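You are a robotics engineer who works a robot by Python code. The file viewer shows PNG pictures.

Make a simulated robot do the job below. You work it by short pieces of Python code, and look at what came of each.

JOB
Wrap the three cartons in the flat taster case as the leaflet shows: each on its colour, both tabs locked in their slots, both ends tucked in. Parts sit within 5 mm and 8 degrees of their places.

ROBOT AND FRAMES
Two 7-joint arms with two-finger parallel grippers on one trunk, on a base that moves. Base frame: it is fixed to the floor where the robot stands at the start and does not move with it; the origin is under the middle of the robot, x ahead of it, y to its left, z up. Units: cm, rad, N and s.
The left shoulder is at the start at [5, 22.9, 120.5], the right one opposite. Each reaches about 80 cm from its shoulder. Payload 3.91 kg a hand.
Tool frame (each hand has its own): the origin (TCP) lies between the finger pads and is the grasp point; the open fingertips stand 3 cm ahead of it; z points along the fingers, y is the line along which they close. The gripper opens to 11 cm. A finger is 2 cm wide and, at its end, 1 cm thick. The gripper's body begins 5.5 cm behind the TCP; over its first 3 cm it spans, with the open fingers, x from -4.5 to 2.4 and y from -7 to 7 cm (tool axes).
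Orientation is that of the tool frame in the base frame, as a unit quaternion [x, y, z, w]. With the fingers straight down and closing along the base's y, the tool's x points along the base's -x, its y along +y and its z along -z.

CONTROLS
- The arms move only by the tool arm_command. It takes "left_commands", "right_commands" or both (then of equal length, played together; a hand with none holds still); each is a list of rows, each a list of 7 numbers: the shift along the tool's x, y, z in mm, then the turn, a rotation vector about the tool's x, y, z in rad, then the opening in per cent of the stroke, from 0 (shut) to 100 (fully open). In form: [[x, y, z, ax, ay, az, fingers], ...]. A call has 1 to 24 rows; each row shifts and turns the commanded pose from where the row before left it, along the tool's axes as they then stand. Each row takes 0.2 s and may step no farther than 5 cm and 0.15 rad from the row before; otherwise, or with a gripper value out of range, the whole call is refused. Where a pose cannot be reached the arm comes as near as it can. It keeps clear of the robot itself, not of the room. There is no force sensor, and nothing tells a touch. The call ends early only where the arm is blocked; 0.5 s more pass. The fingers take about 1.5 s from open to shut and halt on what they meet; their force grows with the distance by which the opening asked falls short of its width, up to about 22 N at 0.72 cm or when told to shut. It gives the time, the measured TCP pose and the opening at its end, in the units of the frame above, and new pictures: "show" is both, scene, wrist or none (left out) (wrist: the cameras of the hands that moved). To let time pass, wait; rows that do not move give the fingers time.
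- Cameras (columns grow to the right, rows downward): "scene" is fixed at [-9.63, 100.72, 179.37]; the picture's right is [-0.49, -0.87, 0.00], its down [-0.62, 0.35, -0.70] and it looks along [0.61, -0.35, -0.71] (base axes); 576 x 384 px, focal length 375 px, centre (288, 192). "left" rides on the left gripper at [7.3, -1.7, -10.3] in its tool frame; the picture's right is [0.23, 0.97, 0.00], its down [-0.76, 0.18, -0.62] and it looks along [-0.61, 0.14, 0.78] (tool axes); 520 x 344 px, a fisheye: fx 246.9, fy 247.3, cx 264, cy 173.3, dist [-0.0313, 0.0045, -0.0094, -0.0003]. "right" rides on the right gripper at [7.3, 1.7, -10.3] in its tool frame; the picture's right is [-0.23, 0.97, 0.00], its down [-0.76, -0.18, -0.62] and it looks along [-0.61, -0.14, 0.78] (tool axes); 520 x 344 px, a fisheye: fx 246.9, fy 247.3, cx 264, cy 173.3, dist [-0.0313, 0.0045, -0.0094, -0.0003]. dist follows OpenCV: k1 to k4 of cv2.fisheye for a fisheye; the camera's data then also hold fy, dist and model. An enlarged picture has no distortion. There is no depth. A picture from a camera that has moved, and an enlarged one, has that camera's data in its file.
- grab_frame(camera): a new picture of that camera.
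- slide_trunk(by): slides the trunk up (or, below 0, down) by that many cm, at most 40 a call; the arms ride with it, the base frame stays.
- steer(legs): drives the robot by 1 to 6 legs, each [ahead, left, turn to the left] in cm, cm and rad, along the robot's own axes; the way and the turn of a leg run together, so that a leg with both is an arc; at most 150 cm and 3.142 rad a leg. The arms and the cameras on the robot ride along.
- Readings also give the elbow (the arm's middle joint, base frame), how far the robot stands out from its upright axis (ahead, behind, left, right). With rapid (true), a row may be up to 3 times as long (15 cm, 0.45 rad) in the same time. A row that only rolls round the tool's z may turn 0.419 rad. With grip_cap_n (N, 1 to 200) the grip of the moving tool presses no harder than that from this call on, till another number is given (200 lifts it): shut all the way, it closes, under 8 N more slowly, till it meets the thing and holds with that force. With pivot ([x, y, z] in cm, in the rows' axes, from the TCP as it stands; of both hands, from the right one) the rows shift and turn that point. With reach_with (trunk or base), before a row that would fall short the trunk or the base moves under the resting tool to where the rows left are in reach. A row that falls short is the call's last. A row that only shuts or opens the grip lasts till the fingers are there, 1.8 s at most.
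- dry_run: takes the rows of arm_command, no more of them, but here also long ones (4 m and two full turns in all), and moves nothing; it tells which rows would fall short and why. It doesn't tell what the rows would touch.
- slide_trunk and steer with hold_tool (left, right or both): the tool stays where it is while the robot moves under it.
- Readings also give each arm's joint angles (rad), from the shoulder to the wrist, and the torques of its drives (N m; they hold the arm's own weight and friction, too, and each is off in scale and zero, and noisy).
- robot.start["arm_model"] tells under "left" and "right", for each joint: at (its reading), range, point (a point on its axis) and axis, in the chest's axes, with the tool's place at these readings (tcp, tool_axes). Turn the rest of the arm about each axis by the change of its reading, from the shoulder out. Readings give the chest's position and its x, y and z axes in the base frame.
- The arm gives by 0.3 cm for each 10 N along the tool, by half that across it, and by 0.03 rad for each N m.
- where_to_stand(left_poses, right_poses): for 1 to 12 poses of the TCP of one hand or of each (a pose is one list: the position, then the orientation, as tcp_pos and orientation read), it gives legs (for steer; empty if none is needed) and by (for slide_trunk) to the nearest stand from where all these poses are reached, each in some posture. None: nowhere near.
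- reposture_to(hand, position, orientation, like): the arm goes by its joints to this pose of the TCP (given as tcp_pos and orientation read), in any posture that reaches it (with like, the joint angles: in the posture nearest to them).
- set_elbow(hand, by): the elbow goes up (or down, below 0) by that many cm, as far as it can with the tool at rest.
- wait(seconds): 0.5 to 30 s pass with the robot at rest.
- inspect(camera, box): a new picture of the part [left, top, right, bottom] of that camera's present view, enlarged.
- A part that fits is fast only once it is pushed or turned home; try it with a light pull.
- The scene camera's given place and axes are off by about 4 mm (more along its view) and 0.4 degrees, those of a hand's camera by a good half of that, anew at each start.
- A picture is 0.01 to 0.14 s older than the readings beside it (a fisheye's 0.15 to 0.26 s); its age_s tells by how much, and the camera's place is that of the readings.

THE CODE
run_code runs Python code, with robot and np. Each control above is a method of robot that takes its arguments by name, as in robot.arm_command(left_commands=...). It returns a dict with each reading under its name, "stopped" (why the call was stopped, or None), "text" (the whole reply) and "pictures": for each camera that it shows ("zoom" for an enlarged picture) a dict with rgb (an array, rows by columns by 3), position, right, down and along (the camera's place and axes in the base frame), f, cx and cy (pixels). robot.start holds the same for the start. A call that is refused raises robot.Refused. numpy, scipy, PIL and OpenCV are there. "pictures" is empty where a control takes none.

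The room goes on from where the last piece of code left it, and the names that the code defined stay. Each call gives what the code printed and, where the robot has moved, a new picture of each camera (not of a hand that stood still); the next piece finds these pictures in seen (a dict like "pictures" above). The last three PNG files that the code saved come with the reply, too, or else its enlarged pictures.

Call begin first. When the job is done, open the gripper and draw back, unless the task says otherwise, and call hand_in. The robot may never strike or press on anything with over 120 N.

Request:
begin()

```text
The code runs in /workdir/runs/start0.
time_s: 0.0
left_tcp_pos: [31.93, 38.32, 114.8]
left_orientation: [-0.001, 1.0, -0.001, 0.0]
left_finger_gap: 10.99
left_joint angles: [0.178, 1.967, 0.063, 2.101, 2.032, -1.58, 0.51]
left_joint torques: [5.57, 11.65, 4.76, -2.29, 0.12, -0.07, 0.01]
left_elbow: [4.52, 51.38, 132.59]
right_tcp_pos: [41.15, 5.84, 113.42]
right_orientation: [0.0, 1.0, 0.0, 0.0]
right_finger_gap: 11.02
right_joint angles: [1.808, 0.073, -1.477, 1.478, -1.342, 1.7, -1.71]
right_joint torques: [13.65, -0.97, 7.1, 0.19, 0.05, 0.15, 0.17]
right_elbow: [34.97, -23.13, 127.91]
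trunk travel left (down, up): [-42.5, 7.8]
robot x, y, heading: [-0.01, -0.17, 0.001]
stands out: [45.7, 29.5, 58.7, 29.5]
chest position: [-0.09, -0.08, 120.45]
chest axes: [[1.0, 0.0, 0.0], [0.0, 1.0, 0.0], [0.0, 0.0, 1.0]]
at 0 s; pictures: scene, right, left
```

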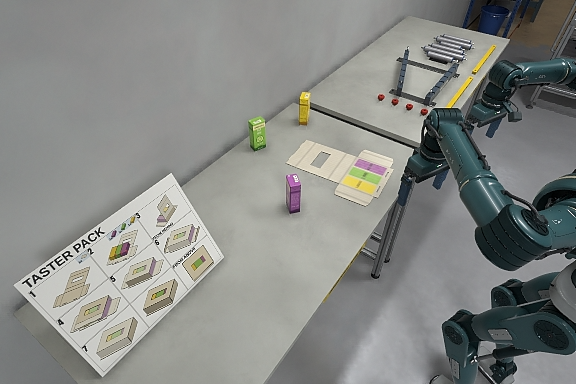

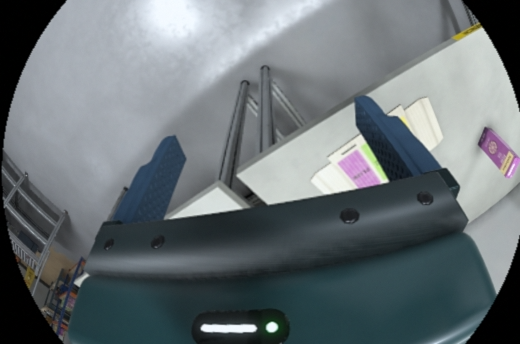

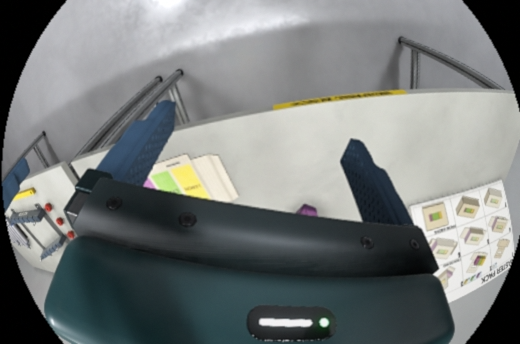

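```python
from PIL import Image
def save(p,name,scale=1):
    im=Image.fromarray(np.asarray(p['rgb']).astype('uint8'))
    if scale!=1: im=im.resize((int(im.width*scale),int(im.height*scale)),Image.LANCZOS)
    im.save(name)
r=robot.inspect(camera='scene',box=[0,165,240,384]); save(r['pictures']['zoom'],'a.png')
print(r['text'])
r=robot.inspect(camera='scene',box=[275,125,410,220]); save(r['pictures']['zoom'],'b.png')
r=robot.inspect(camera='scene',box=[230,75,410,225]); save(r['pictures']['zoom'],'c.png')
print(robot.start.keys()); print(robot.start['arm_model'])
print({k:v for k,v in r['pictures']['zoom'].items() if k!='rgb'}, r['pictures']['zoom']['rgb'].shape)
```

```text
1.75 times; it has an f, cx and cy of its own
dict_keys(['stopped', 'text', 'time_s', 'left_tcp_pos', 'left_orientation', 'left_finger_gap', 'left_joint angles', 'left_joint torques', 'left_elbow', 'right_tcp_pos', 'right_orientation', 'right_finger_gap', 'right_joint angles', 'right_joint torques', 'right_elbow', 'trunk travel left (down, up)', 'robot x, y, heading', 'stands out', 'chest position', 'chest axes', 'pictures', 'arm_model'])
{'left': {'at': [0.17733, 1.96681, 0.06248, 2.10173, 2.03226, -1.579, 0.51016], 'range': [[-1.15192, 2.96706], [-0.40143, 2.56563], [-2.56563, 2.56563], [0.03491, 2.51327], [-2.86234, 2.86234], [-2.00713, 2.00713], [-3.00197, 3.00197]], 'point': [[5.0, 16.46, 0.0], [5.0, 22.9, 0.0], [4.37, 31.48, 3.53], [4.83, 51.45, 12.24], [14.08, 48.34, 13.21], [31.89, 38.38, 13.38], [31.89, 38.38, 7.88]], 'axis': [[0.0, -1.0, 0.0], [0.9843, 0.0, 0.1764], [0.0681, -0.9226, -0.3797], [0.2239, 0.385, -0.8953], [-0.8729, 0.4879, -0.0085], [-0.4879, -0.8729, -0.0001], [-0.0003, 0.0001, 1.0]], 'slides': [False, False, False, False, False, False, False], 'tcp': [31.89, 38.38, -5.62],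 'tool_axes': [[-1.0, -0.0005, -0.0003], [-0.0005, 1.0, -0.0001], [0.0003, -0.0001, -1.0]]}, 'right': {'at': [1.80886, 0.074, -1.47725, 1.47829, -1.34268, 1.70065, -1.71112], 'range': [[-1.15192, 2.96706], [-0.40143, 2.56563], [-2.56563, 2.56563], [0.03491, 2.51327], [-2.86234, 2.86234], [-2.00713, 2.00713], [-3.00197, 3.00197]], 'point': [[5.0, -16.46, 0.0], [5.0, -22.9, 0.0], [14.01, -23.59, 2.19], [35.14, -23.2, 7.51], [38.39, -14.11, 9.2], [41.22, 5.92, 11.84], [41.22, 5.92, 6.34]], 'axis': [[0.0, -1.0, 0.0], [0.2359, 0.0, -0.9718], [0.9691, -0.0738, 0.2352], [-0.2415, -0.0932, 0.9659], [0.1387, 0.9818, 0.1295], [-0.9902, 0.1399, 0.0001], [-0.0001, 0.0, -1.0]], 'slides': [False, False, False, False, False, False, False], 'tcp': [41.22, 5.92, -7.16], 'tool_axes': [[-1.0, 0.0, 0.0001], [0.0, 1.0, 0.0], [-0.0001, 0.0, -1.0]]}}
{'position': array([ -9.63, 100.72, 179.37]), 'right': array([-0.4949, -0.869 ,  0.    ]), 'down': array([-0.6197,  0.353 , -0.7009]), 'along': array([ 0.6091, -0.3469, -0.7132]), 'f': 959.8, 'cx': 206.1, 'cy': 299.5, 'age_s': 0.124} (384, 576, 3)
at 0 s; pictures: a.png, b.png, c.png
```

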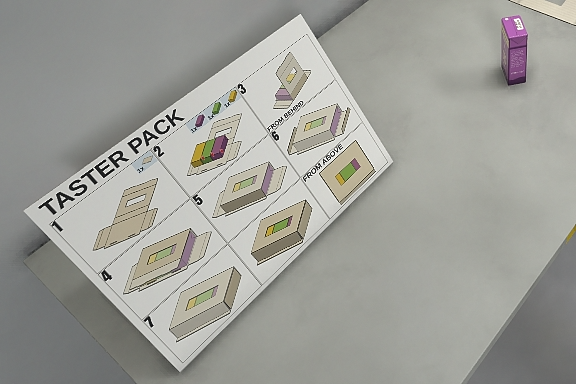

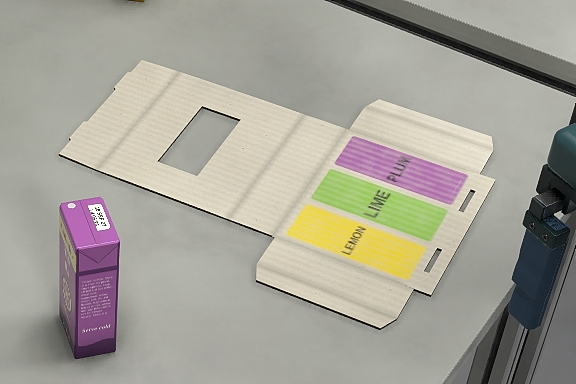

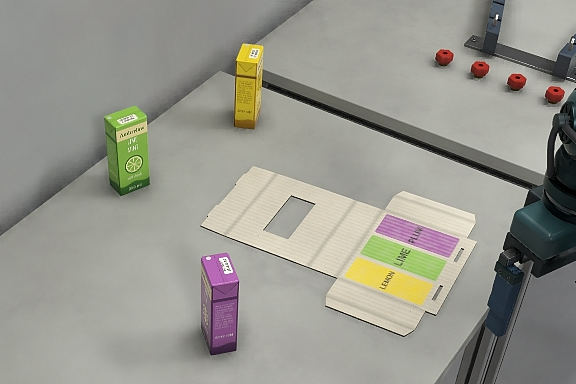

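```python
import cv2
def zoom(cam,box,name=None,scale=1):
    r=robot.inspect(camera=cam,box=box); p=r['pictures']['zoom']
    if name: save(p,name,scale)
    return p
a=zoom('scene',[40,260,136,324],'a.png',1.7)
b=zoom('scene',[90,215,186,279],'b.png',1.7)
c=zoom('scene',[135,185,231,249],'c.png',1.7)
```

```text
at 0 s; pictures: a.png, b.png, c.png
```

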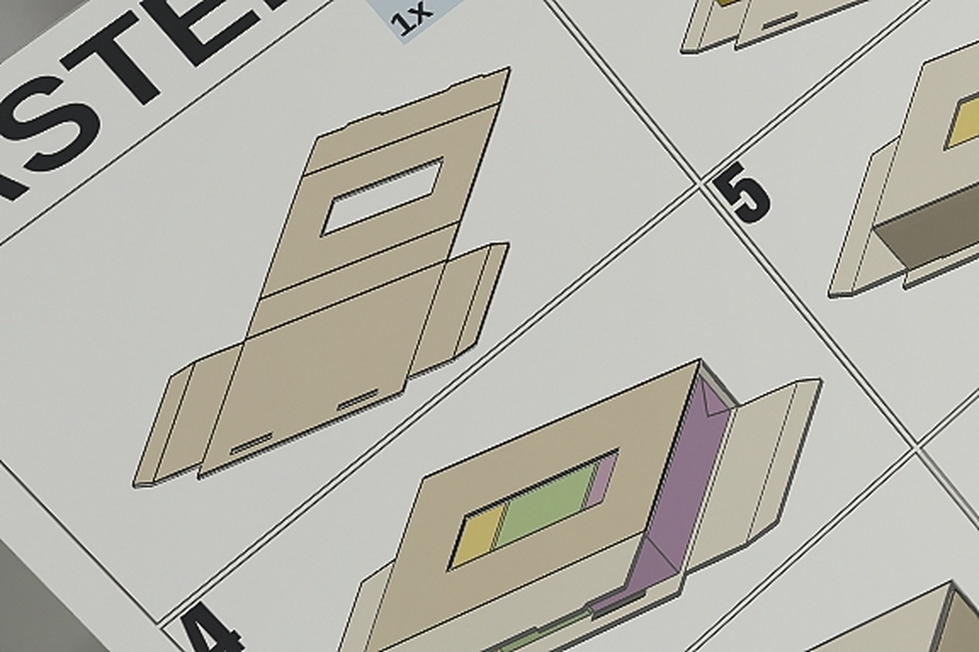

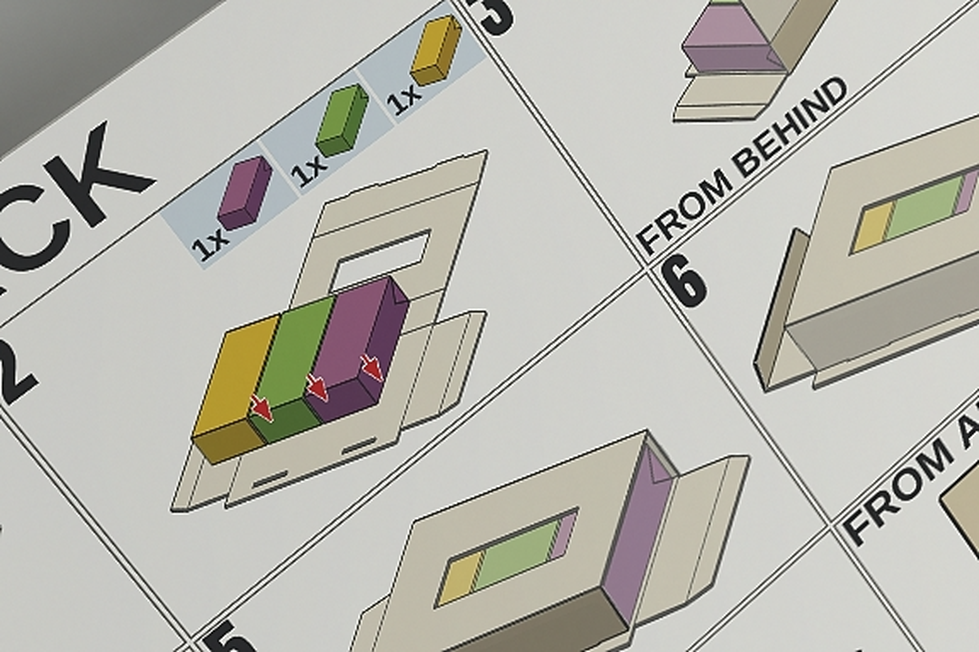

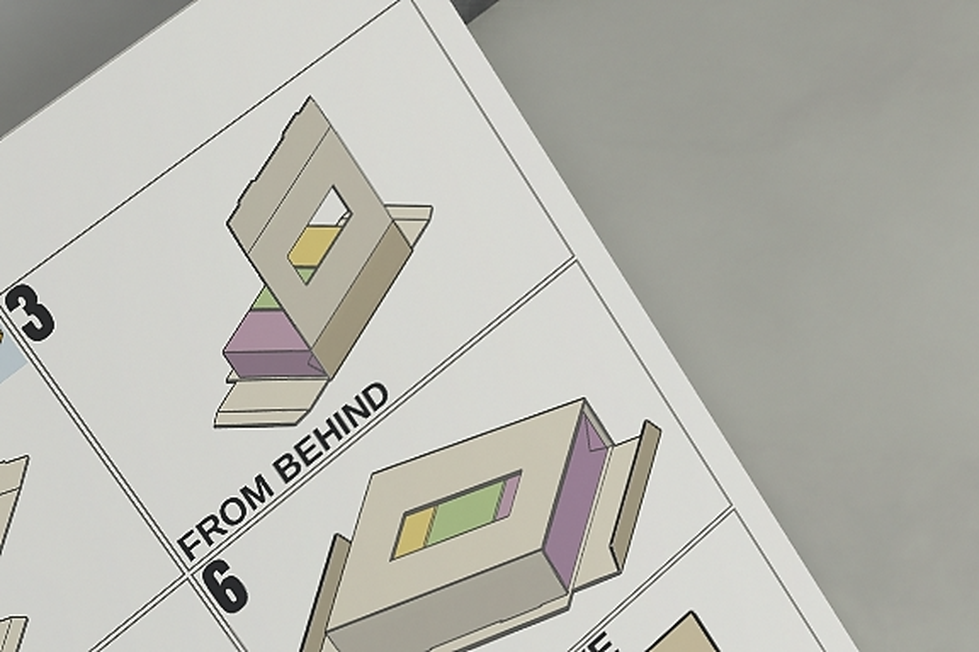

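```python
a=zoom('scene',[55,290,151,364],'a.png',1.7)
b=zoom('scene',[105,250,201,324],'b.png',1.7)
c=zoom('scene',[140,220,236,284],'c.png',1.7)
```

```text
at 0 s; pictures: a.png, b.png, c.png
```

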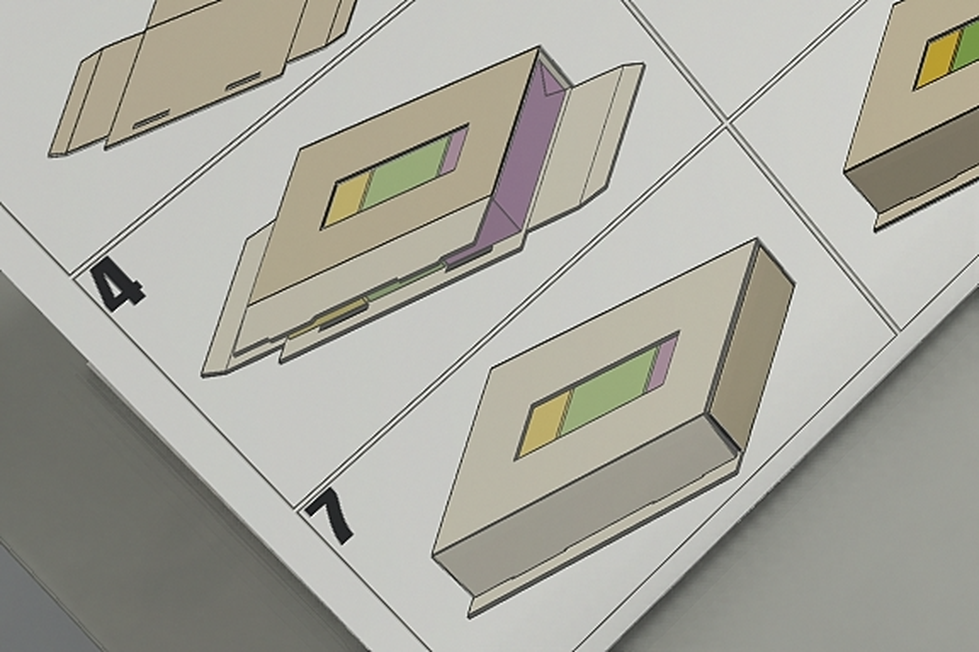

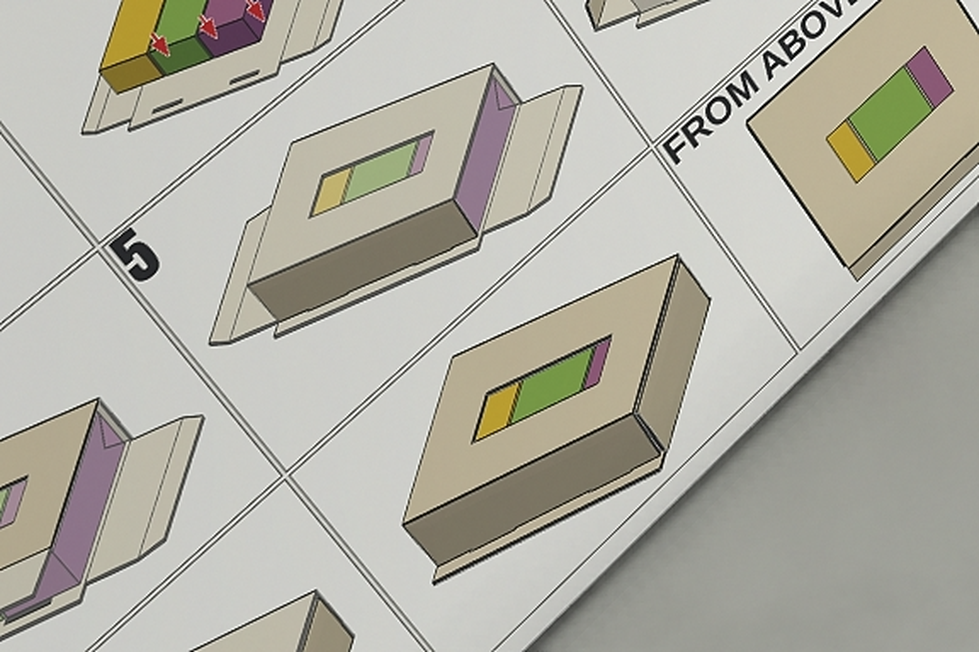

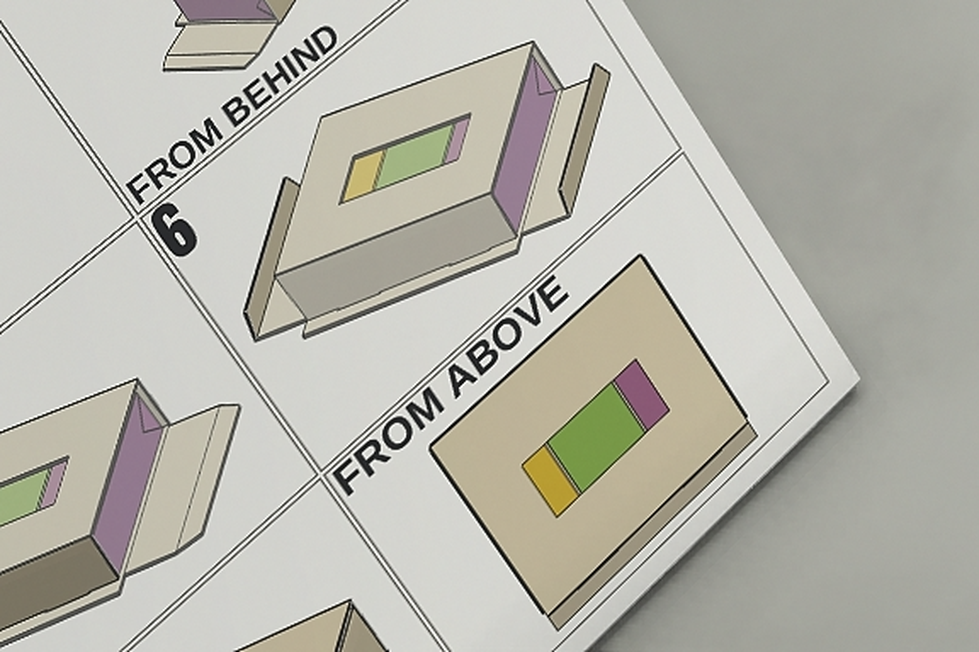

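```python
import time
from scipy.spatial.transform import Rotation as Rot
print({k:{a:b for a,b in v.items() if a!='rgb'} for k,v in robot.start['pictures'].items()})
a=zoom('scene',[280,165,316,219],'a.png',1.5)
b=zoom('scene',[235,108,283,156],'b.png',1.5)
c=zoom('scene',[280,85,328,133],'c.png',1.5)
print(a['rgb'].shape,a['f'])
```

```text
{'scene': {'position': array([ -9.63, 100.72, 179.37]), 'right': array([-0.4949, -0.869 ,  0.    ]), 'down': array([-0.6197,  0.353 , -0.7009]), 'along': array([ 0.6091, -0.3469, -0.7132]), 'f': 374.9, 'cx': 288.0, 'cy': 192.0, 'age_s': 0.124}, 'right': {'position': array([ 33.95,   7.62, 123.53]), 'right': array([2.263e-01, 9.740e-01, 7.000e-04]), 'down': array([ 0.7615, -0.1773,  0.6234]), 'along': array([ 0.6074, -0.1405, -0.7819]), 'f': 246.9, 'cx': 264.0, 'cy': 173.3, 'fy': 247.3, 'dist': array([-0.0313,  0.0045, -0.0094, -0.0003]), 'model': 'fisheye', 'age_s': 0.239}, 'left': {'position': array([ 24.58,  36.6 , 125.13]), 'right': array([-2.290e-01,  9.734e-01, -2.000e-04]), 'down': array([0.7609, 0.1792, 0.6236]), 'along': array([ 0.607 ,  0.1427, -0.7817]), 'f': 246.9, 'cx': 264.0, 'cy': 173.3, 'fy': 247.3, 'dist': array([-0.0313,  0.0045, -0.0094, -0.0003]), 'model': 'fisheye', 'age_s': 0.217}}
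(384, 576, 3) 2666.0
at 0 s; pictures: a.png, b.png, c.png
```

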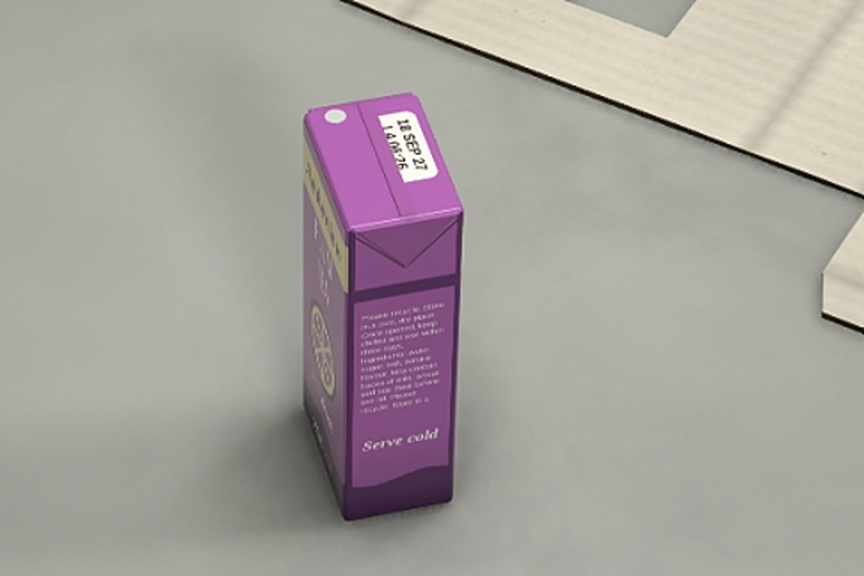

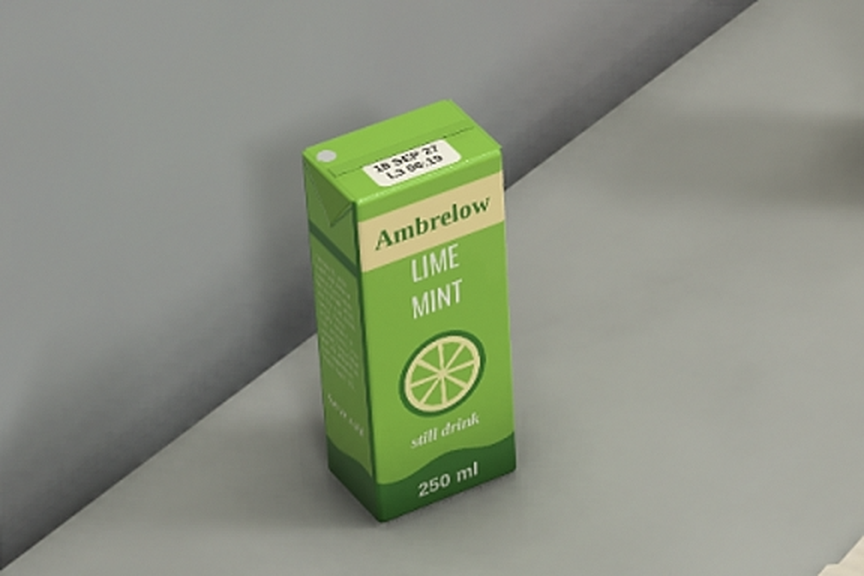

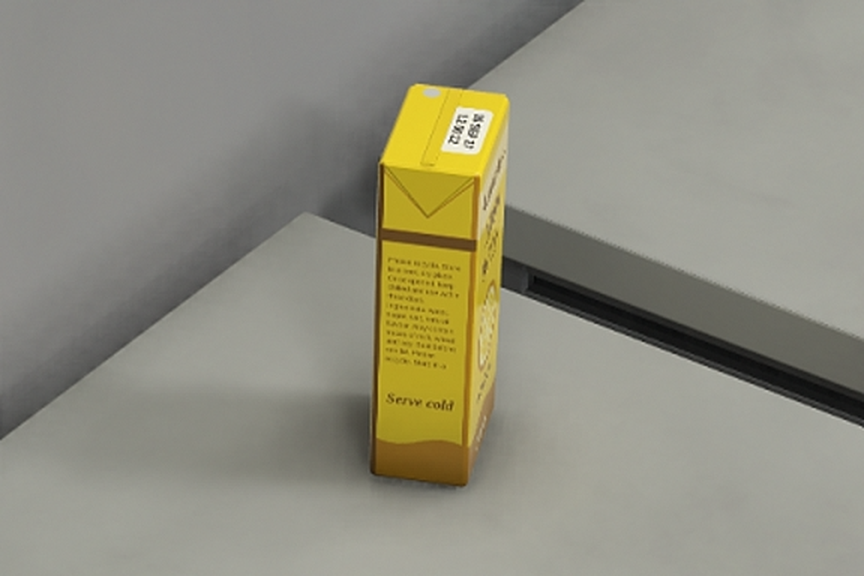

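```python
def ray(p,u,v):
    if p.get('model')=='fisheye':
        K=np.array([[p['f'],0,p['cx']],[0,p['fy'],p['cy']],[0,0,1.]])
        xd=(u-p['cx'])/p['f']; yd=(v-p['cy'])/p['fy']; td=np.hypot(xd,yd); t=td; k=p['dist']
        for _ in range(20):
            t=td/(1+k[0]*t**2+k[1]*t**4+k[2]*t**6+k[3]*t**8)
        s=np.sin(t)/max(td,1e-9)
        d=xd*s*np.array(p['right'])+yd*s*np.array(p['down'])+np.cos(t)*np.array(p['along'])
    else:
        d=(u-p['cx'])/p['f']*np.array(p['right'])+(v-p['cy'])/p.get('fy',p['f'])*np.array(p['down'])+np.array(p['along'])
    return np.array(p['position'],float),d/np.linalg.norm(d)
def proj(p,X):
    d=np.array(X,float)-np.array(p['position'])
    x,y,z=d@p['right'],d@p['down'],d@p['along']
    if p.get('model')=='fisheye':
        r=np.hypot(x,y); t=np.arctan2(r,z); k=p['dist']
        td=t*(1+k[0]*t**2+k[1]*t**4+k[2]*t**6+k[3]*t**8)
        return np.array([p['cx']+p['f']*td*x/r,p['cy']+p['fy']*td*y/r])
    return np.array([p['cx']+p['f']*x/z,p['cy']+p.get('fy',p['f'])*y/z])
def onz(p,u,v,z):
    o,d=ray(p,u,v); return o+d*(z-o[2])/d[2]
def tri(obs):
    A=np.zeros((3,3));b=np.zeros(3);L=[]
    for p,u,v in obs:
        o,d=ray(p,u,v); M=np.eye(3)-np.outer(d,d); A+=M;b+=M@o;L.append((M,o))
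    X=np.linalg.solve(A,b)
    return X,[round(float(np.linalg.norm(M@(X-o))),2) for M,o in L]
np.set_printoptions(precision=2,suppress=True,linewidth=150)
zl=zoom('left',[140,130,260,210],'a.png',2)
zr=zoom('right',[300,80,460,200],'b.png',2)
zs=zoom('scene',[280,130,400,210],'c.png',2)
for z in (zl,zr,zs): print({k:v for k,v in z.items() if k!='rgb'},z['rgb'].shape)
```

```text
{'position': array([ 24.58,  36.6 , 125.13]), 'right': array([-0.23,  0.97, -0.  ]), 'down': array([0.76, 0.18, 0.62]), 'along': array([ 0.61,  0.14, -0.78]), 'f': 953.2, 'cx': 535.1, 'cy': 274.3, 'age_s': 0.217} (520, 520, 3)
{'position': array([ 33.95,   7.62, 123.53]), 'right': array([0.23, 0.97, 0.  ]), 'down': array([ 0.76, -0.18,  0.62]), 'along': array([ 0.61, -0.14, -0.78]), 'f': 520.1, 'cx': -76.9, 'cy': 364.2, 'age_s': 0.239} (520, 520, 3)
{'position': array([ -9.63, 100.72, 179.37]), 'right': array([-0.49, -0.87,  0.  ]), 'down': array([-0.62,  0.35, -0.7 ]), 'along': array([ 0.61, -0.35, -0.71]), 'f': 1799.6, 'cx': 38.4, 'cy': 297.6, 'age_s': 0.124} (384, 576, 3)
at 0 s; pictures: a.png, b.png, c.png
```

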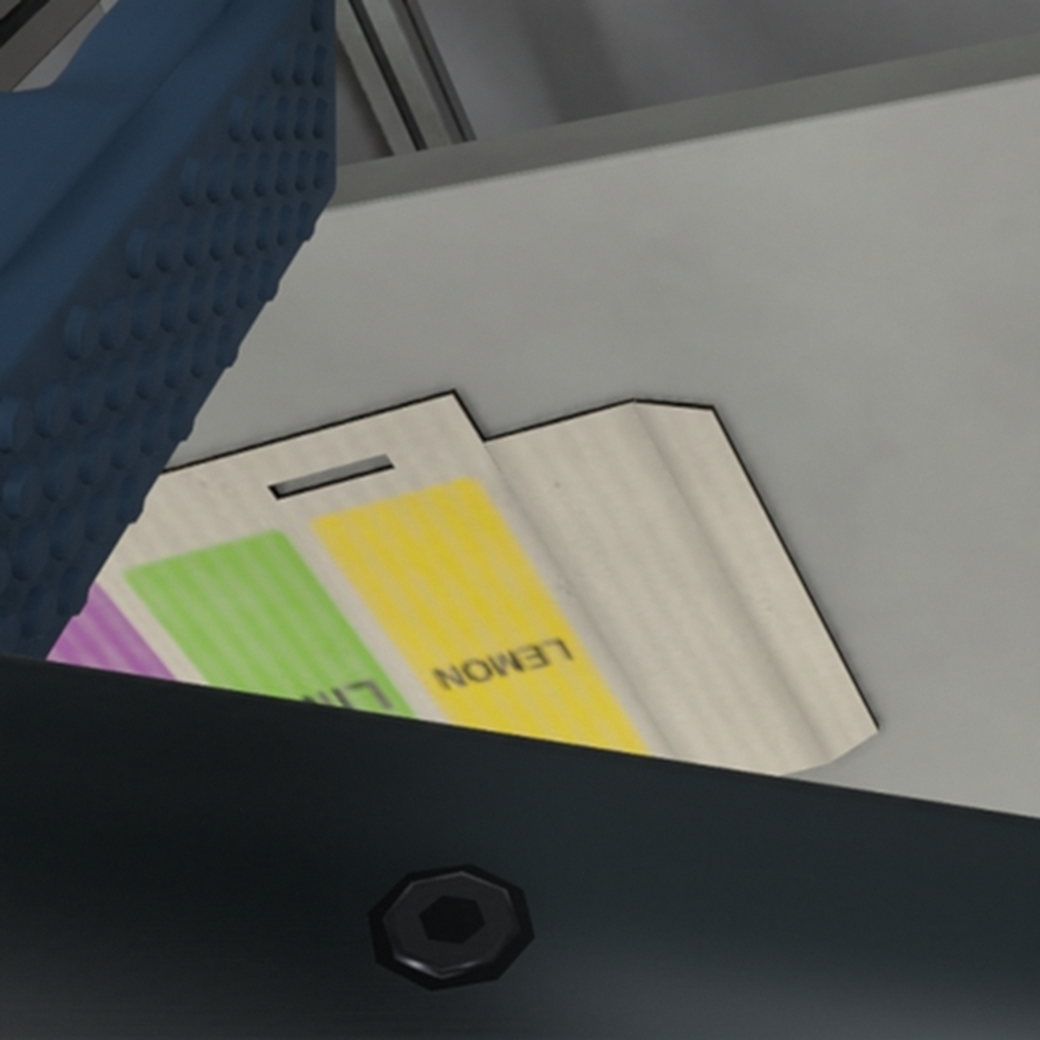

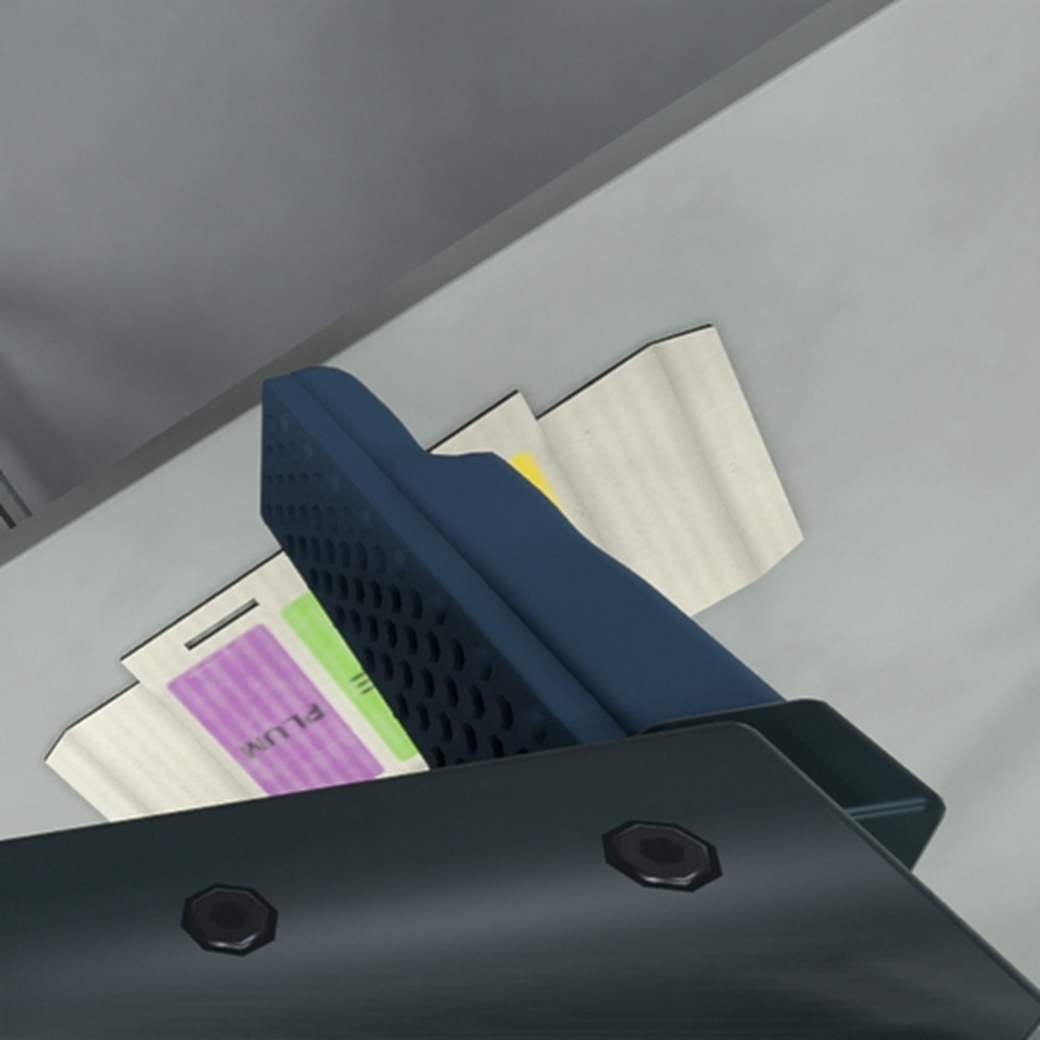

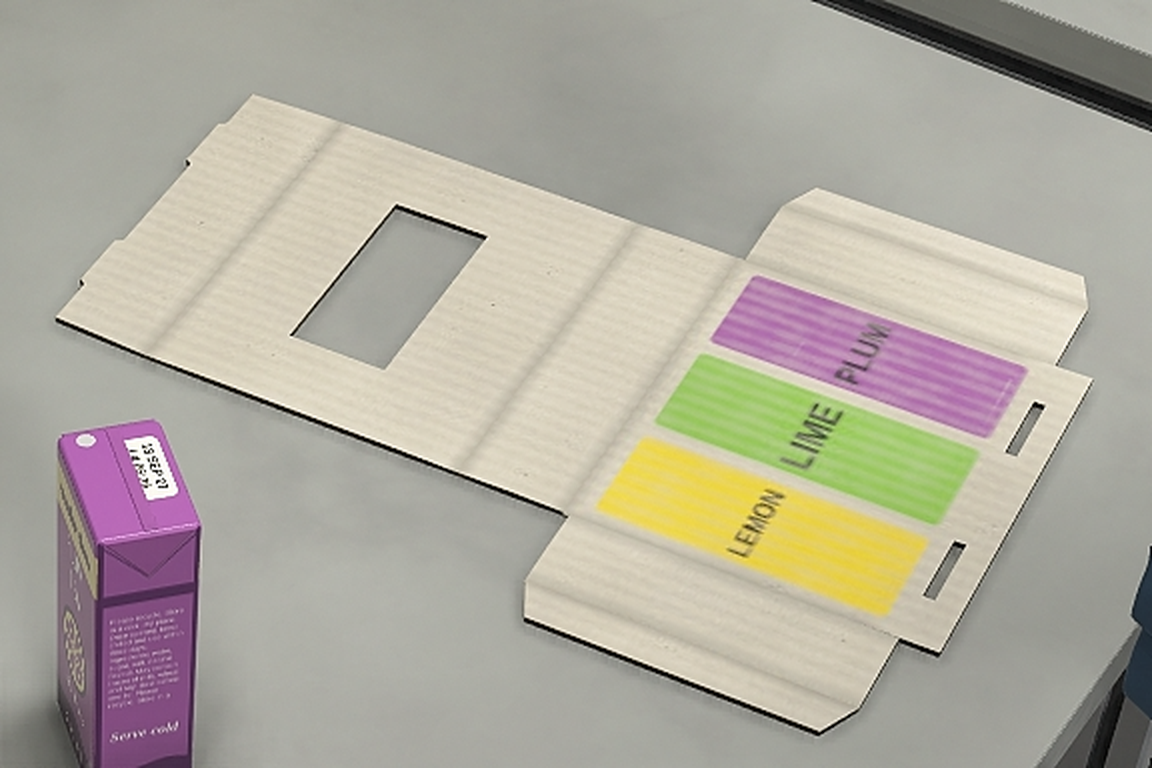

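```python
def P(p,u,v,s=2): return (p,u/s,v/s)
print(tri([P(zl,454,394),P(zr,517,393),P(zs,937,651)]))
print(tri([P(zl,713,409),P(zr,712,327),P(zs,818,730)]))
print(tri([P(zl,878,729),P(zr,803,538),P(zs,525,617)]))
print(tri([P(zr,122,660),P(zs,1092,379)]))
print(tri([P(zr,46,763),P(zs,1085,277)]))
print(tri([P(zl,454,394),P(zr,517,393)]),tri([P(zl,713,409),P(zr,712,327)]),tri([P(zl,878,729),P(zr,803,538)]))
```

```text
(array([53.63, 28.48, 85.26]), [0.89, 0.32, 0.79])
(array([52.6 , 34.78, 85.34]), [0.83, 0.36, 0.74])
(array([62.45, 40.63, 85.44]), [0.84, 0.39, 0.85])
(array([62.66, 13.72, 84.45]), [0.49, 0.49])
(array([67.73,  9.72, 84.51]), [0.67, 0.67])
(array([53.  , 28.01, 86.83]), [0.07, 0.07]) (array([52.01, 34.15, 86.87]), [0.05, 0.05]) (array([61.62, 39.84, 86.95]), [0.04, 0.04])
at 0 s; pictures: none, as the robot has not moved
```

```python
def projN(p,X):
    d=X-np.array(p['position'])
    x,y,z=d@np.array(p['right']),d@np.array(p['down']),d@np.array(p['along'])
    if p.get('model')=='fisheye':
        r=np.hypot(x,y)+1e-9; t=np.arctan2(r,z); k=p['dist']
        td=t*(1+k[0]*t**2+k[1]*t**4+k[2]*t**6+k[3]*t**8)
        return np.stack([p['cx']+p['f']*td*x/r,p['cy']+p['fy']*td*y/r],-1)
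    z=np.where(z>1e-3,z,1e-3)
    return np.stack([p['cx']+p['f']*x/z,p['cy']+p.get('fy',p['f'])*y/z],-1)
from PIL import ImageDraw
def topview(p,z,ur,vr,s,name,O=(0,0),th=0,grid=10):
    # picture: up = +u (ahead), left = +v
    U=np.arange(ur[1],ur[0],-1/s);V=np.arange(vr[1],vr[0],-1/s)
    uu,vv=np.meshgrid(U,V,indexing='ij')
    X=np.stack([O[0]+uu*np.cos(th)-vv*np.sin(th),O[1]+uu*np.sin(th)+vv*np.cos(th),np.full_like(uu,z)],-1)
    m=(projN(p,X)-0.5).astype('float32')
    im=cv2.remap(np.asarray(p['rgb']).astype('uint8'),m[...,0],m[...,1],cv2.INTER_CUBIC)
    I=Image.fromarray(im);D=ImageDraw.Draw(I,'RGBA')
    if grid:
      for u in np.arange(np.ceil(ur[0]/grid)*grid,ur[1],grid):
        y=(ur[1]-u)*s;D.line([0,y,I.width,y],fill=(0,0,255,70));D.text((2,y),'%g'%u,fill=(255,0,0))
      for v in np.arange(np.ceil(vr[0]/grid)*grid,vr[1],grid):
        x=(vr[1]-v)*s;D.line([x,0,x,I.height],fill=(0,0,255,70));D.text((x+2,2),'%g'%v,fill=(255,0,0))
    I.save(name);return I
topview(robot.start['pictures']['scene'],86,(-10,140),(-60,130),6,'a.png')
S0=robot.start['pictures']['scene']
for uv in [(265,383),(398,188),(297,101),(15,312),(293,213),(258,151),(304,125)]: print(uv,onz(S0,*uv,86))
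```

```text
(265, 383) [18.61 90.8  86.  ]
(398, 188) [52.62 20.59 86.  ]
(297, 101) [118.91  22.76  86.  ]
(15, 312) [ 67.17 140.45  86.  ]
(293, 213) [60.82 58.69 86.  ]
(258, 151) [95.46 54.37 86.  ]
(304, 125) [101.33  29.72  86.  ]
at 0 s; pictures: a.png
```

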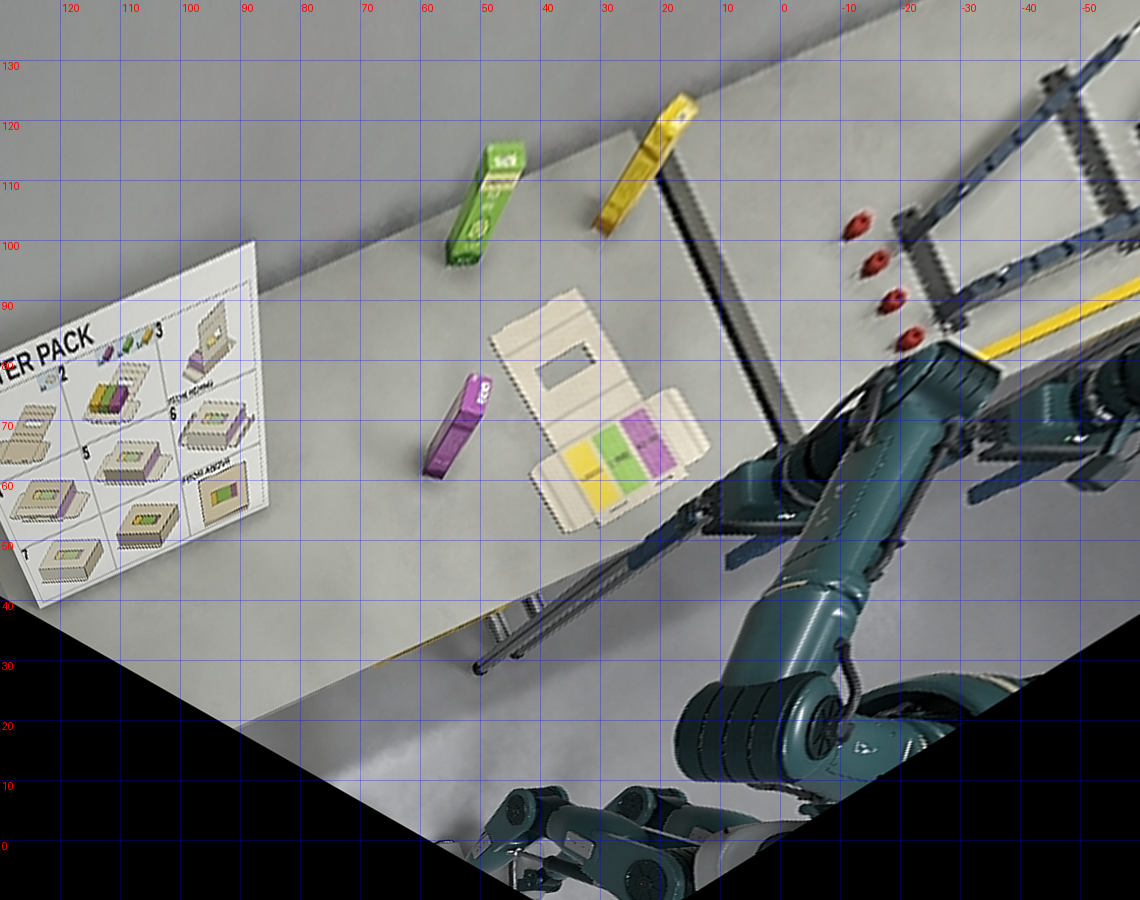

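```python
a=zoom('scene',[288,192,576,384],'a.png',1.7)
b=zoom('right',[130,20,390,240],'b.png',1.7)
c=zoom('left',[260,10,520,200],'c.png',1.7)
R0=robot.start['pictures']['right'];L0=robot.start['pictures']['left']
print(onz(R0,265,68,0),onz(R0,246,83,0),onz(L0,180,73,0),onz(L0,160,79,0),onz(L0,402,40,0),onz(S0,375,277,0))
print(onz(R0,238,175,86),onz(R0,220,182,88))
```

```text
[64.16  1.21  0.  ] [ 69.85 -10.16   0.  ] [65.65  0.33  0.  ] [ 70.55 -11.17   0.  ] [ 14.74 111.13   0.  ] [63.13  4.36  0.  ]
[62.36 -4.19 86.  ] [61.71 -7.46 88.  ]
at 0 s; pictures: a.png, b.png, c.png
```

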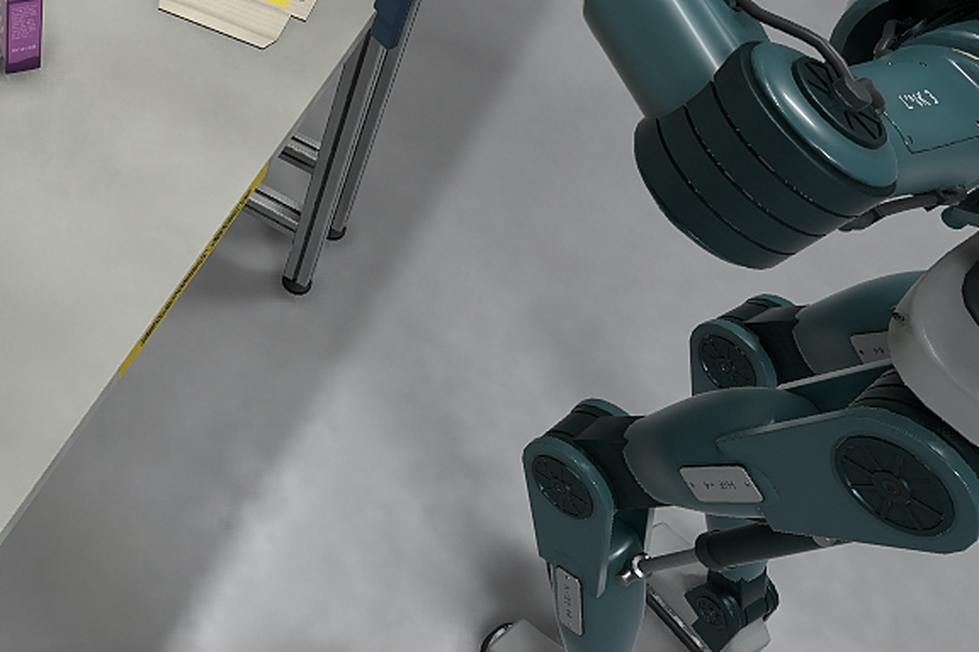

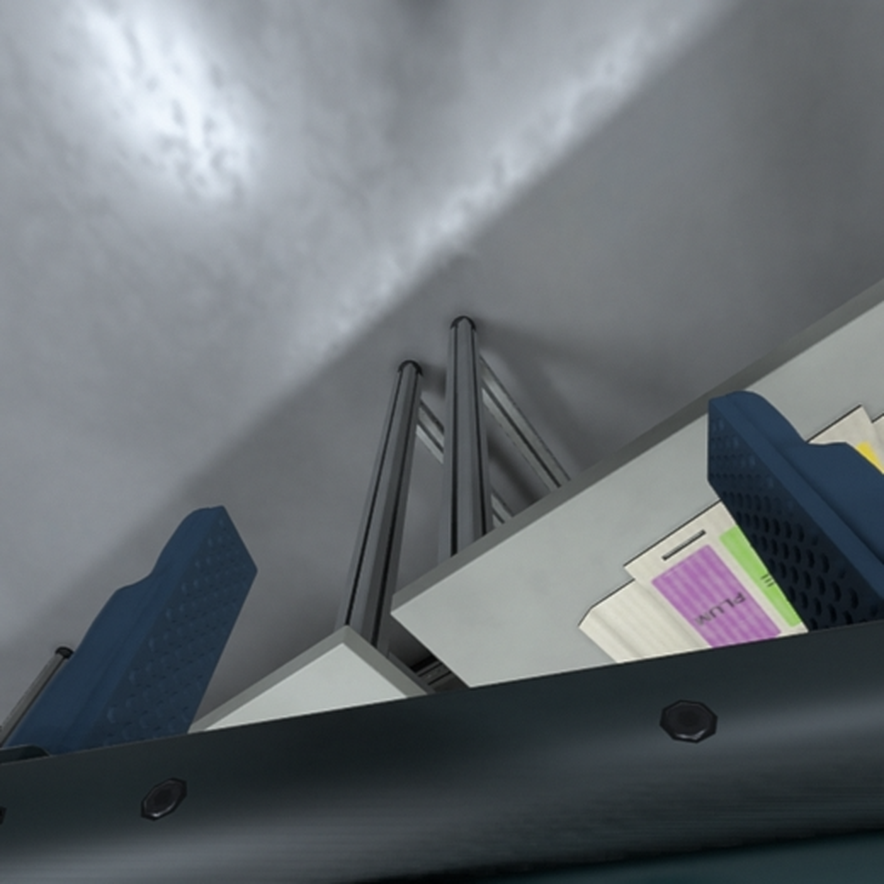

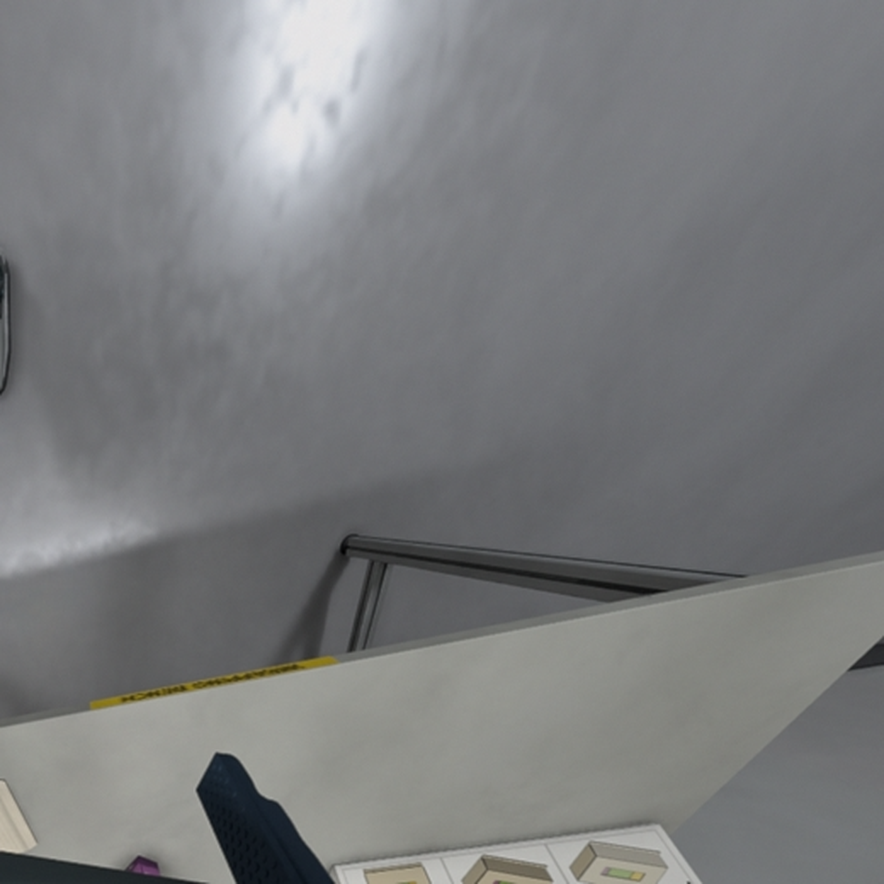

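```python
th=0.52
d=np.array([23,3.]);a=d@[np.cos(th),np.sin(th)];l=d@[-np.sin(th),np.cos(th)]
r=robot.steer(legs=[[0,0,th],[float(a),float(l),0]])
print(r['text'])
```

```text
time_s: 3.5
left_tcp_pos: [31.79, 52.33, 114.67]
left_orientation: [-0.256, 0.967, 0.0, 0.0]
left_finger_gap: 10.99
left_joint angles: [0.178, 1.967, 0.063, 2.101, 2.032, -1.58, 0.51]
left_joint torques: [5.29, 11.28, 4.81, -2.24, 0.12, -0.05, -0.03]
left_elbow: [1.88, 50.32, 132.63]
right_tcp_pos: [55.93, 28.66, 113.42]
right_orientation: [-0.256, 0.967, 0.0, 0.0]
right_finger_gap: 11.02
right_joint angles: [1.808, 0.073, -1.477, 1.478, -1.342, 1.7, -1.71]
right_joint torques: [13.93, -1.16, 7.1, 0.21, 0.06, 0.16, 0.16]
right_elbow: [64.91, 0.33, 128.37]
trunk travel left (down, up): [-42.5, 7.8]
robot x, y, heading: [23.0, 3.57, 0.514]
stands out: [45.8, 29.5, 58.6, 29.5]
chest position: [23.01, 3.1, 120.47]
chest axes: [[0.869, 0.4948, -0.0004], [-0.4948, 0.869, 0.0002], [0.0004, 0.0001, 1.0]]
at 4 s; pictures: scene, right, left
```

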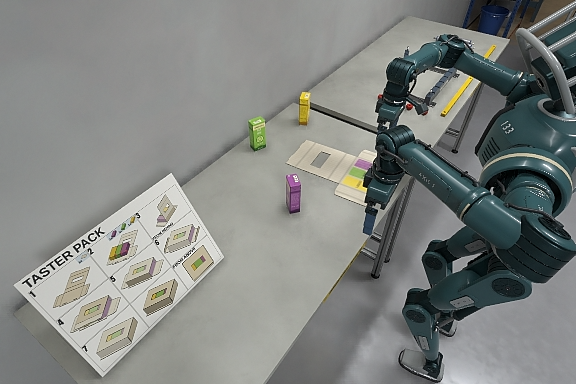

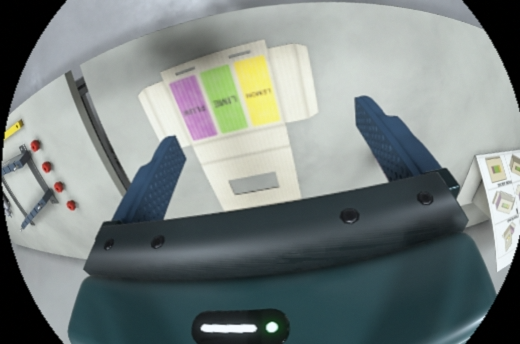

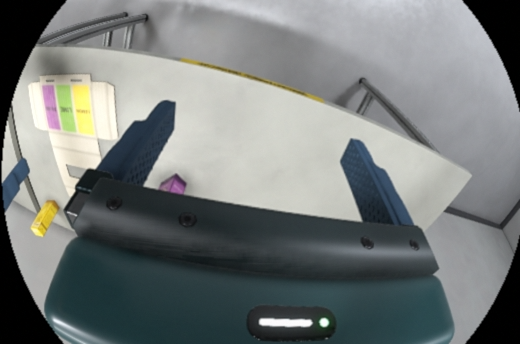

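```python
ST=dict(r)
def upd(r):
    for k,v in r.items():
        if k not in('pictures',): ST[k]=v
    return r
def pose(h):
    return np.array(ST[h+'_tcp_pos'],float),Rot.from_quat(ST[h+'_orientation'])
GR={'left':100.,'right':100.}
def Rz(a): return Rot.from_euler('z',a)
RD=Rot.from_quat([0,1,0,0])
def ori(yaw,pitch=0,roll=0):
    # yaw: base heading (rad); pitch>0: fingers lean ahead; roll>0: fingers lean to the left
    return Rz(yaw)*Rot.from_euler('x',roll)*Rot.from_euler('y',-pitch)*RD
def mkrows(p0,R0,wps,g0,step=2.0,astep=0.1):
    rows=[];p,R,g=p0,R0,g0
    for w in wps:
        p1=np.array(w[0],float) if w[0] is not None else p; R1=w[1] if w[1] is not None else R
        g1=w[2] if len(w)>2 and w[2] is not None else g
        rv=(R.inv()*R1).as_rotvec()
        n=max(1,int(np.ceil(np.linalg.norm(p1-p)/step-1e-6)),int(np.ceil(np.linalg.norm(rv)/astep-1e-6)))
        if len(w)>3: n=w[3]
        Rc=R
        for i in range(n):
            d=Rc.inv().apply((p1-p)/n)*10
            rows.append([float(x) for x in (*d,*(rv/n),g1)])
            Rc=Rc*Rot.from_rotvec(rv/n)
        p,R,g=p1,R1,g1
    return rows,g
def path(h,wps,step=2.0,astep=0.1,quiet=False,**kw):
    p0,R0=pose(h)
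    rows,g=mkrows(p0,R0,wps,GR[h],step,astep)
    for i in range(0,len(rows),24):
        r=upd(robot.arm_command(**{h+'_commands':rows[i:i+24]},**kw)); GR[h]=rows[i:i+24][-1][6]
        if r['stopped']:
            print('STOPPED',r['stopped']);break
    p,R=pose(h)
    tp=[w[0] for w in wps if w[0] is not None]; tR=[w[1] for w in wps if w[1] is not None]
    if not quiet: print(h,'at',p,'err',(p-np.array(tp[-1])) if tp else '', 'ang %.3f'%((R.inv()*tR[-1]).magnitude()) if tR else '','gap',ST[h+'_finger_gap'])
    return r
def go(h,p,R=None,g=None,**kw): return path(h,[(p,R,g)],**kw)
def dry(h,wps):
    p0,R0=pose(h); rows,g=mkrows(p0,R0,wps,GR[h],30,0.8)
    r=robot.dry_run(**{h+'_commands':rows}); print(r['text']); return r
VIEWS=[]
def look(h,box=[110,0,410,230],name=None,scale=2):
    p=zoom(h,box,name,scale); p=dict(p); p['tool']=pose(h) if h!='scene' else None; p['cam']=h; VIEWS.append(p); return p
print(ori(0,0.3).apply([0,0,1]),ori(0,0,0.3).apply([0,0,1]))
v0=look('right',[125,15,335,225],'a.png')
print(v0['f'],pose('right')[1].inv().apply(v0['position']-pose('right')[0]))
print(r.keys())
```

```text
[ 0.3   0.   -0.96] [ 0.    0.3  -0.96]
454.3 [  7.32   1.73 -10.1 ]
dict_keys(['stopped', 'text', 'time_s', 'left_tcp_pos', 'left_orientation', 'left_finger_gap', 'left_joint angles', 'left_joint torques', 'left_elbow', 'right_tcp_pos', 'right_orientation', 'right_finger_gap', 'right_joint angles', 'right_joint torques', 'right_elbow', 'trunk travel left (down, up)', 'robot x, y, heading', 'stands out', 'chest position', 'chest axes', 'pictures'])
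at 4 s; pictures: a.png
```

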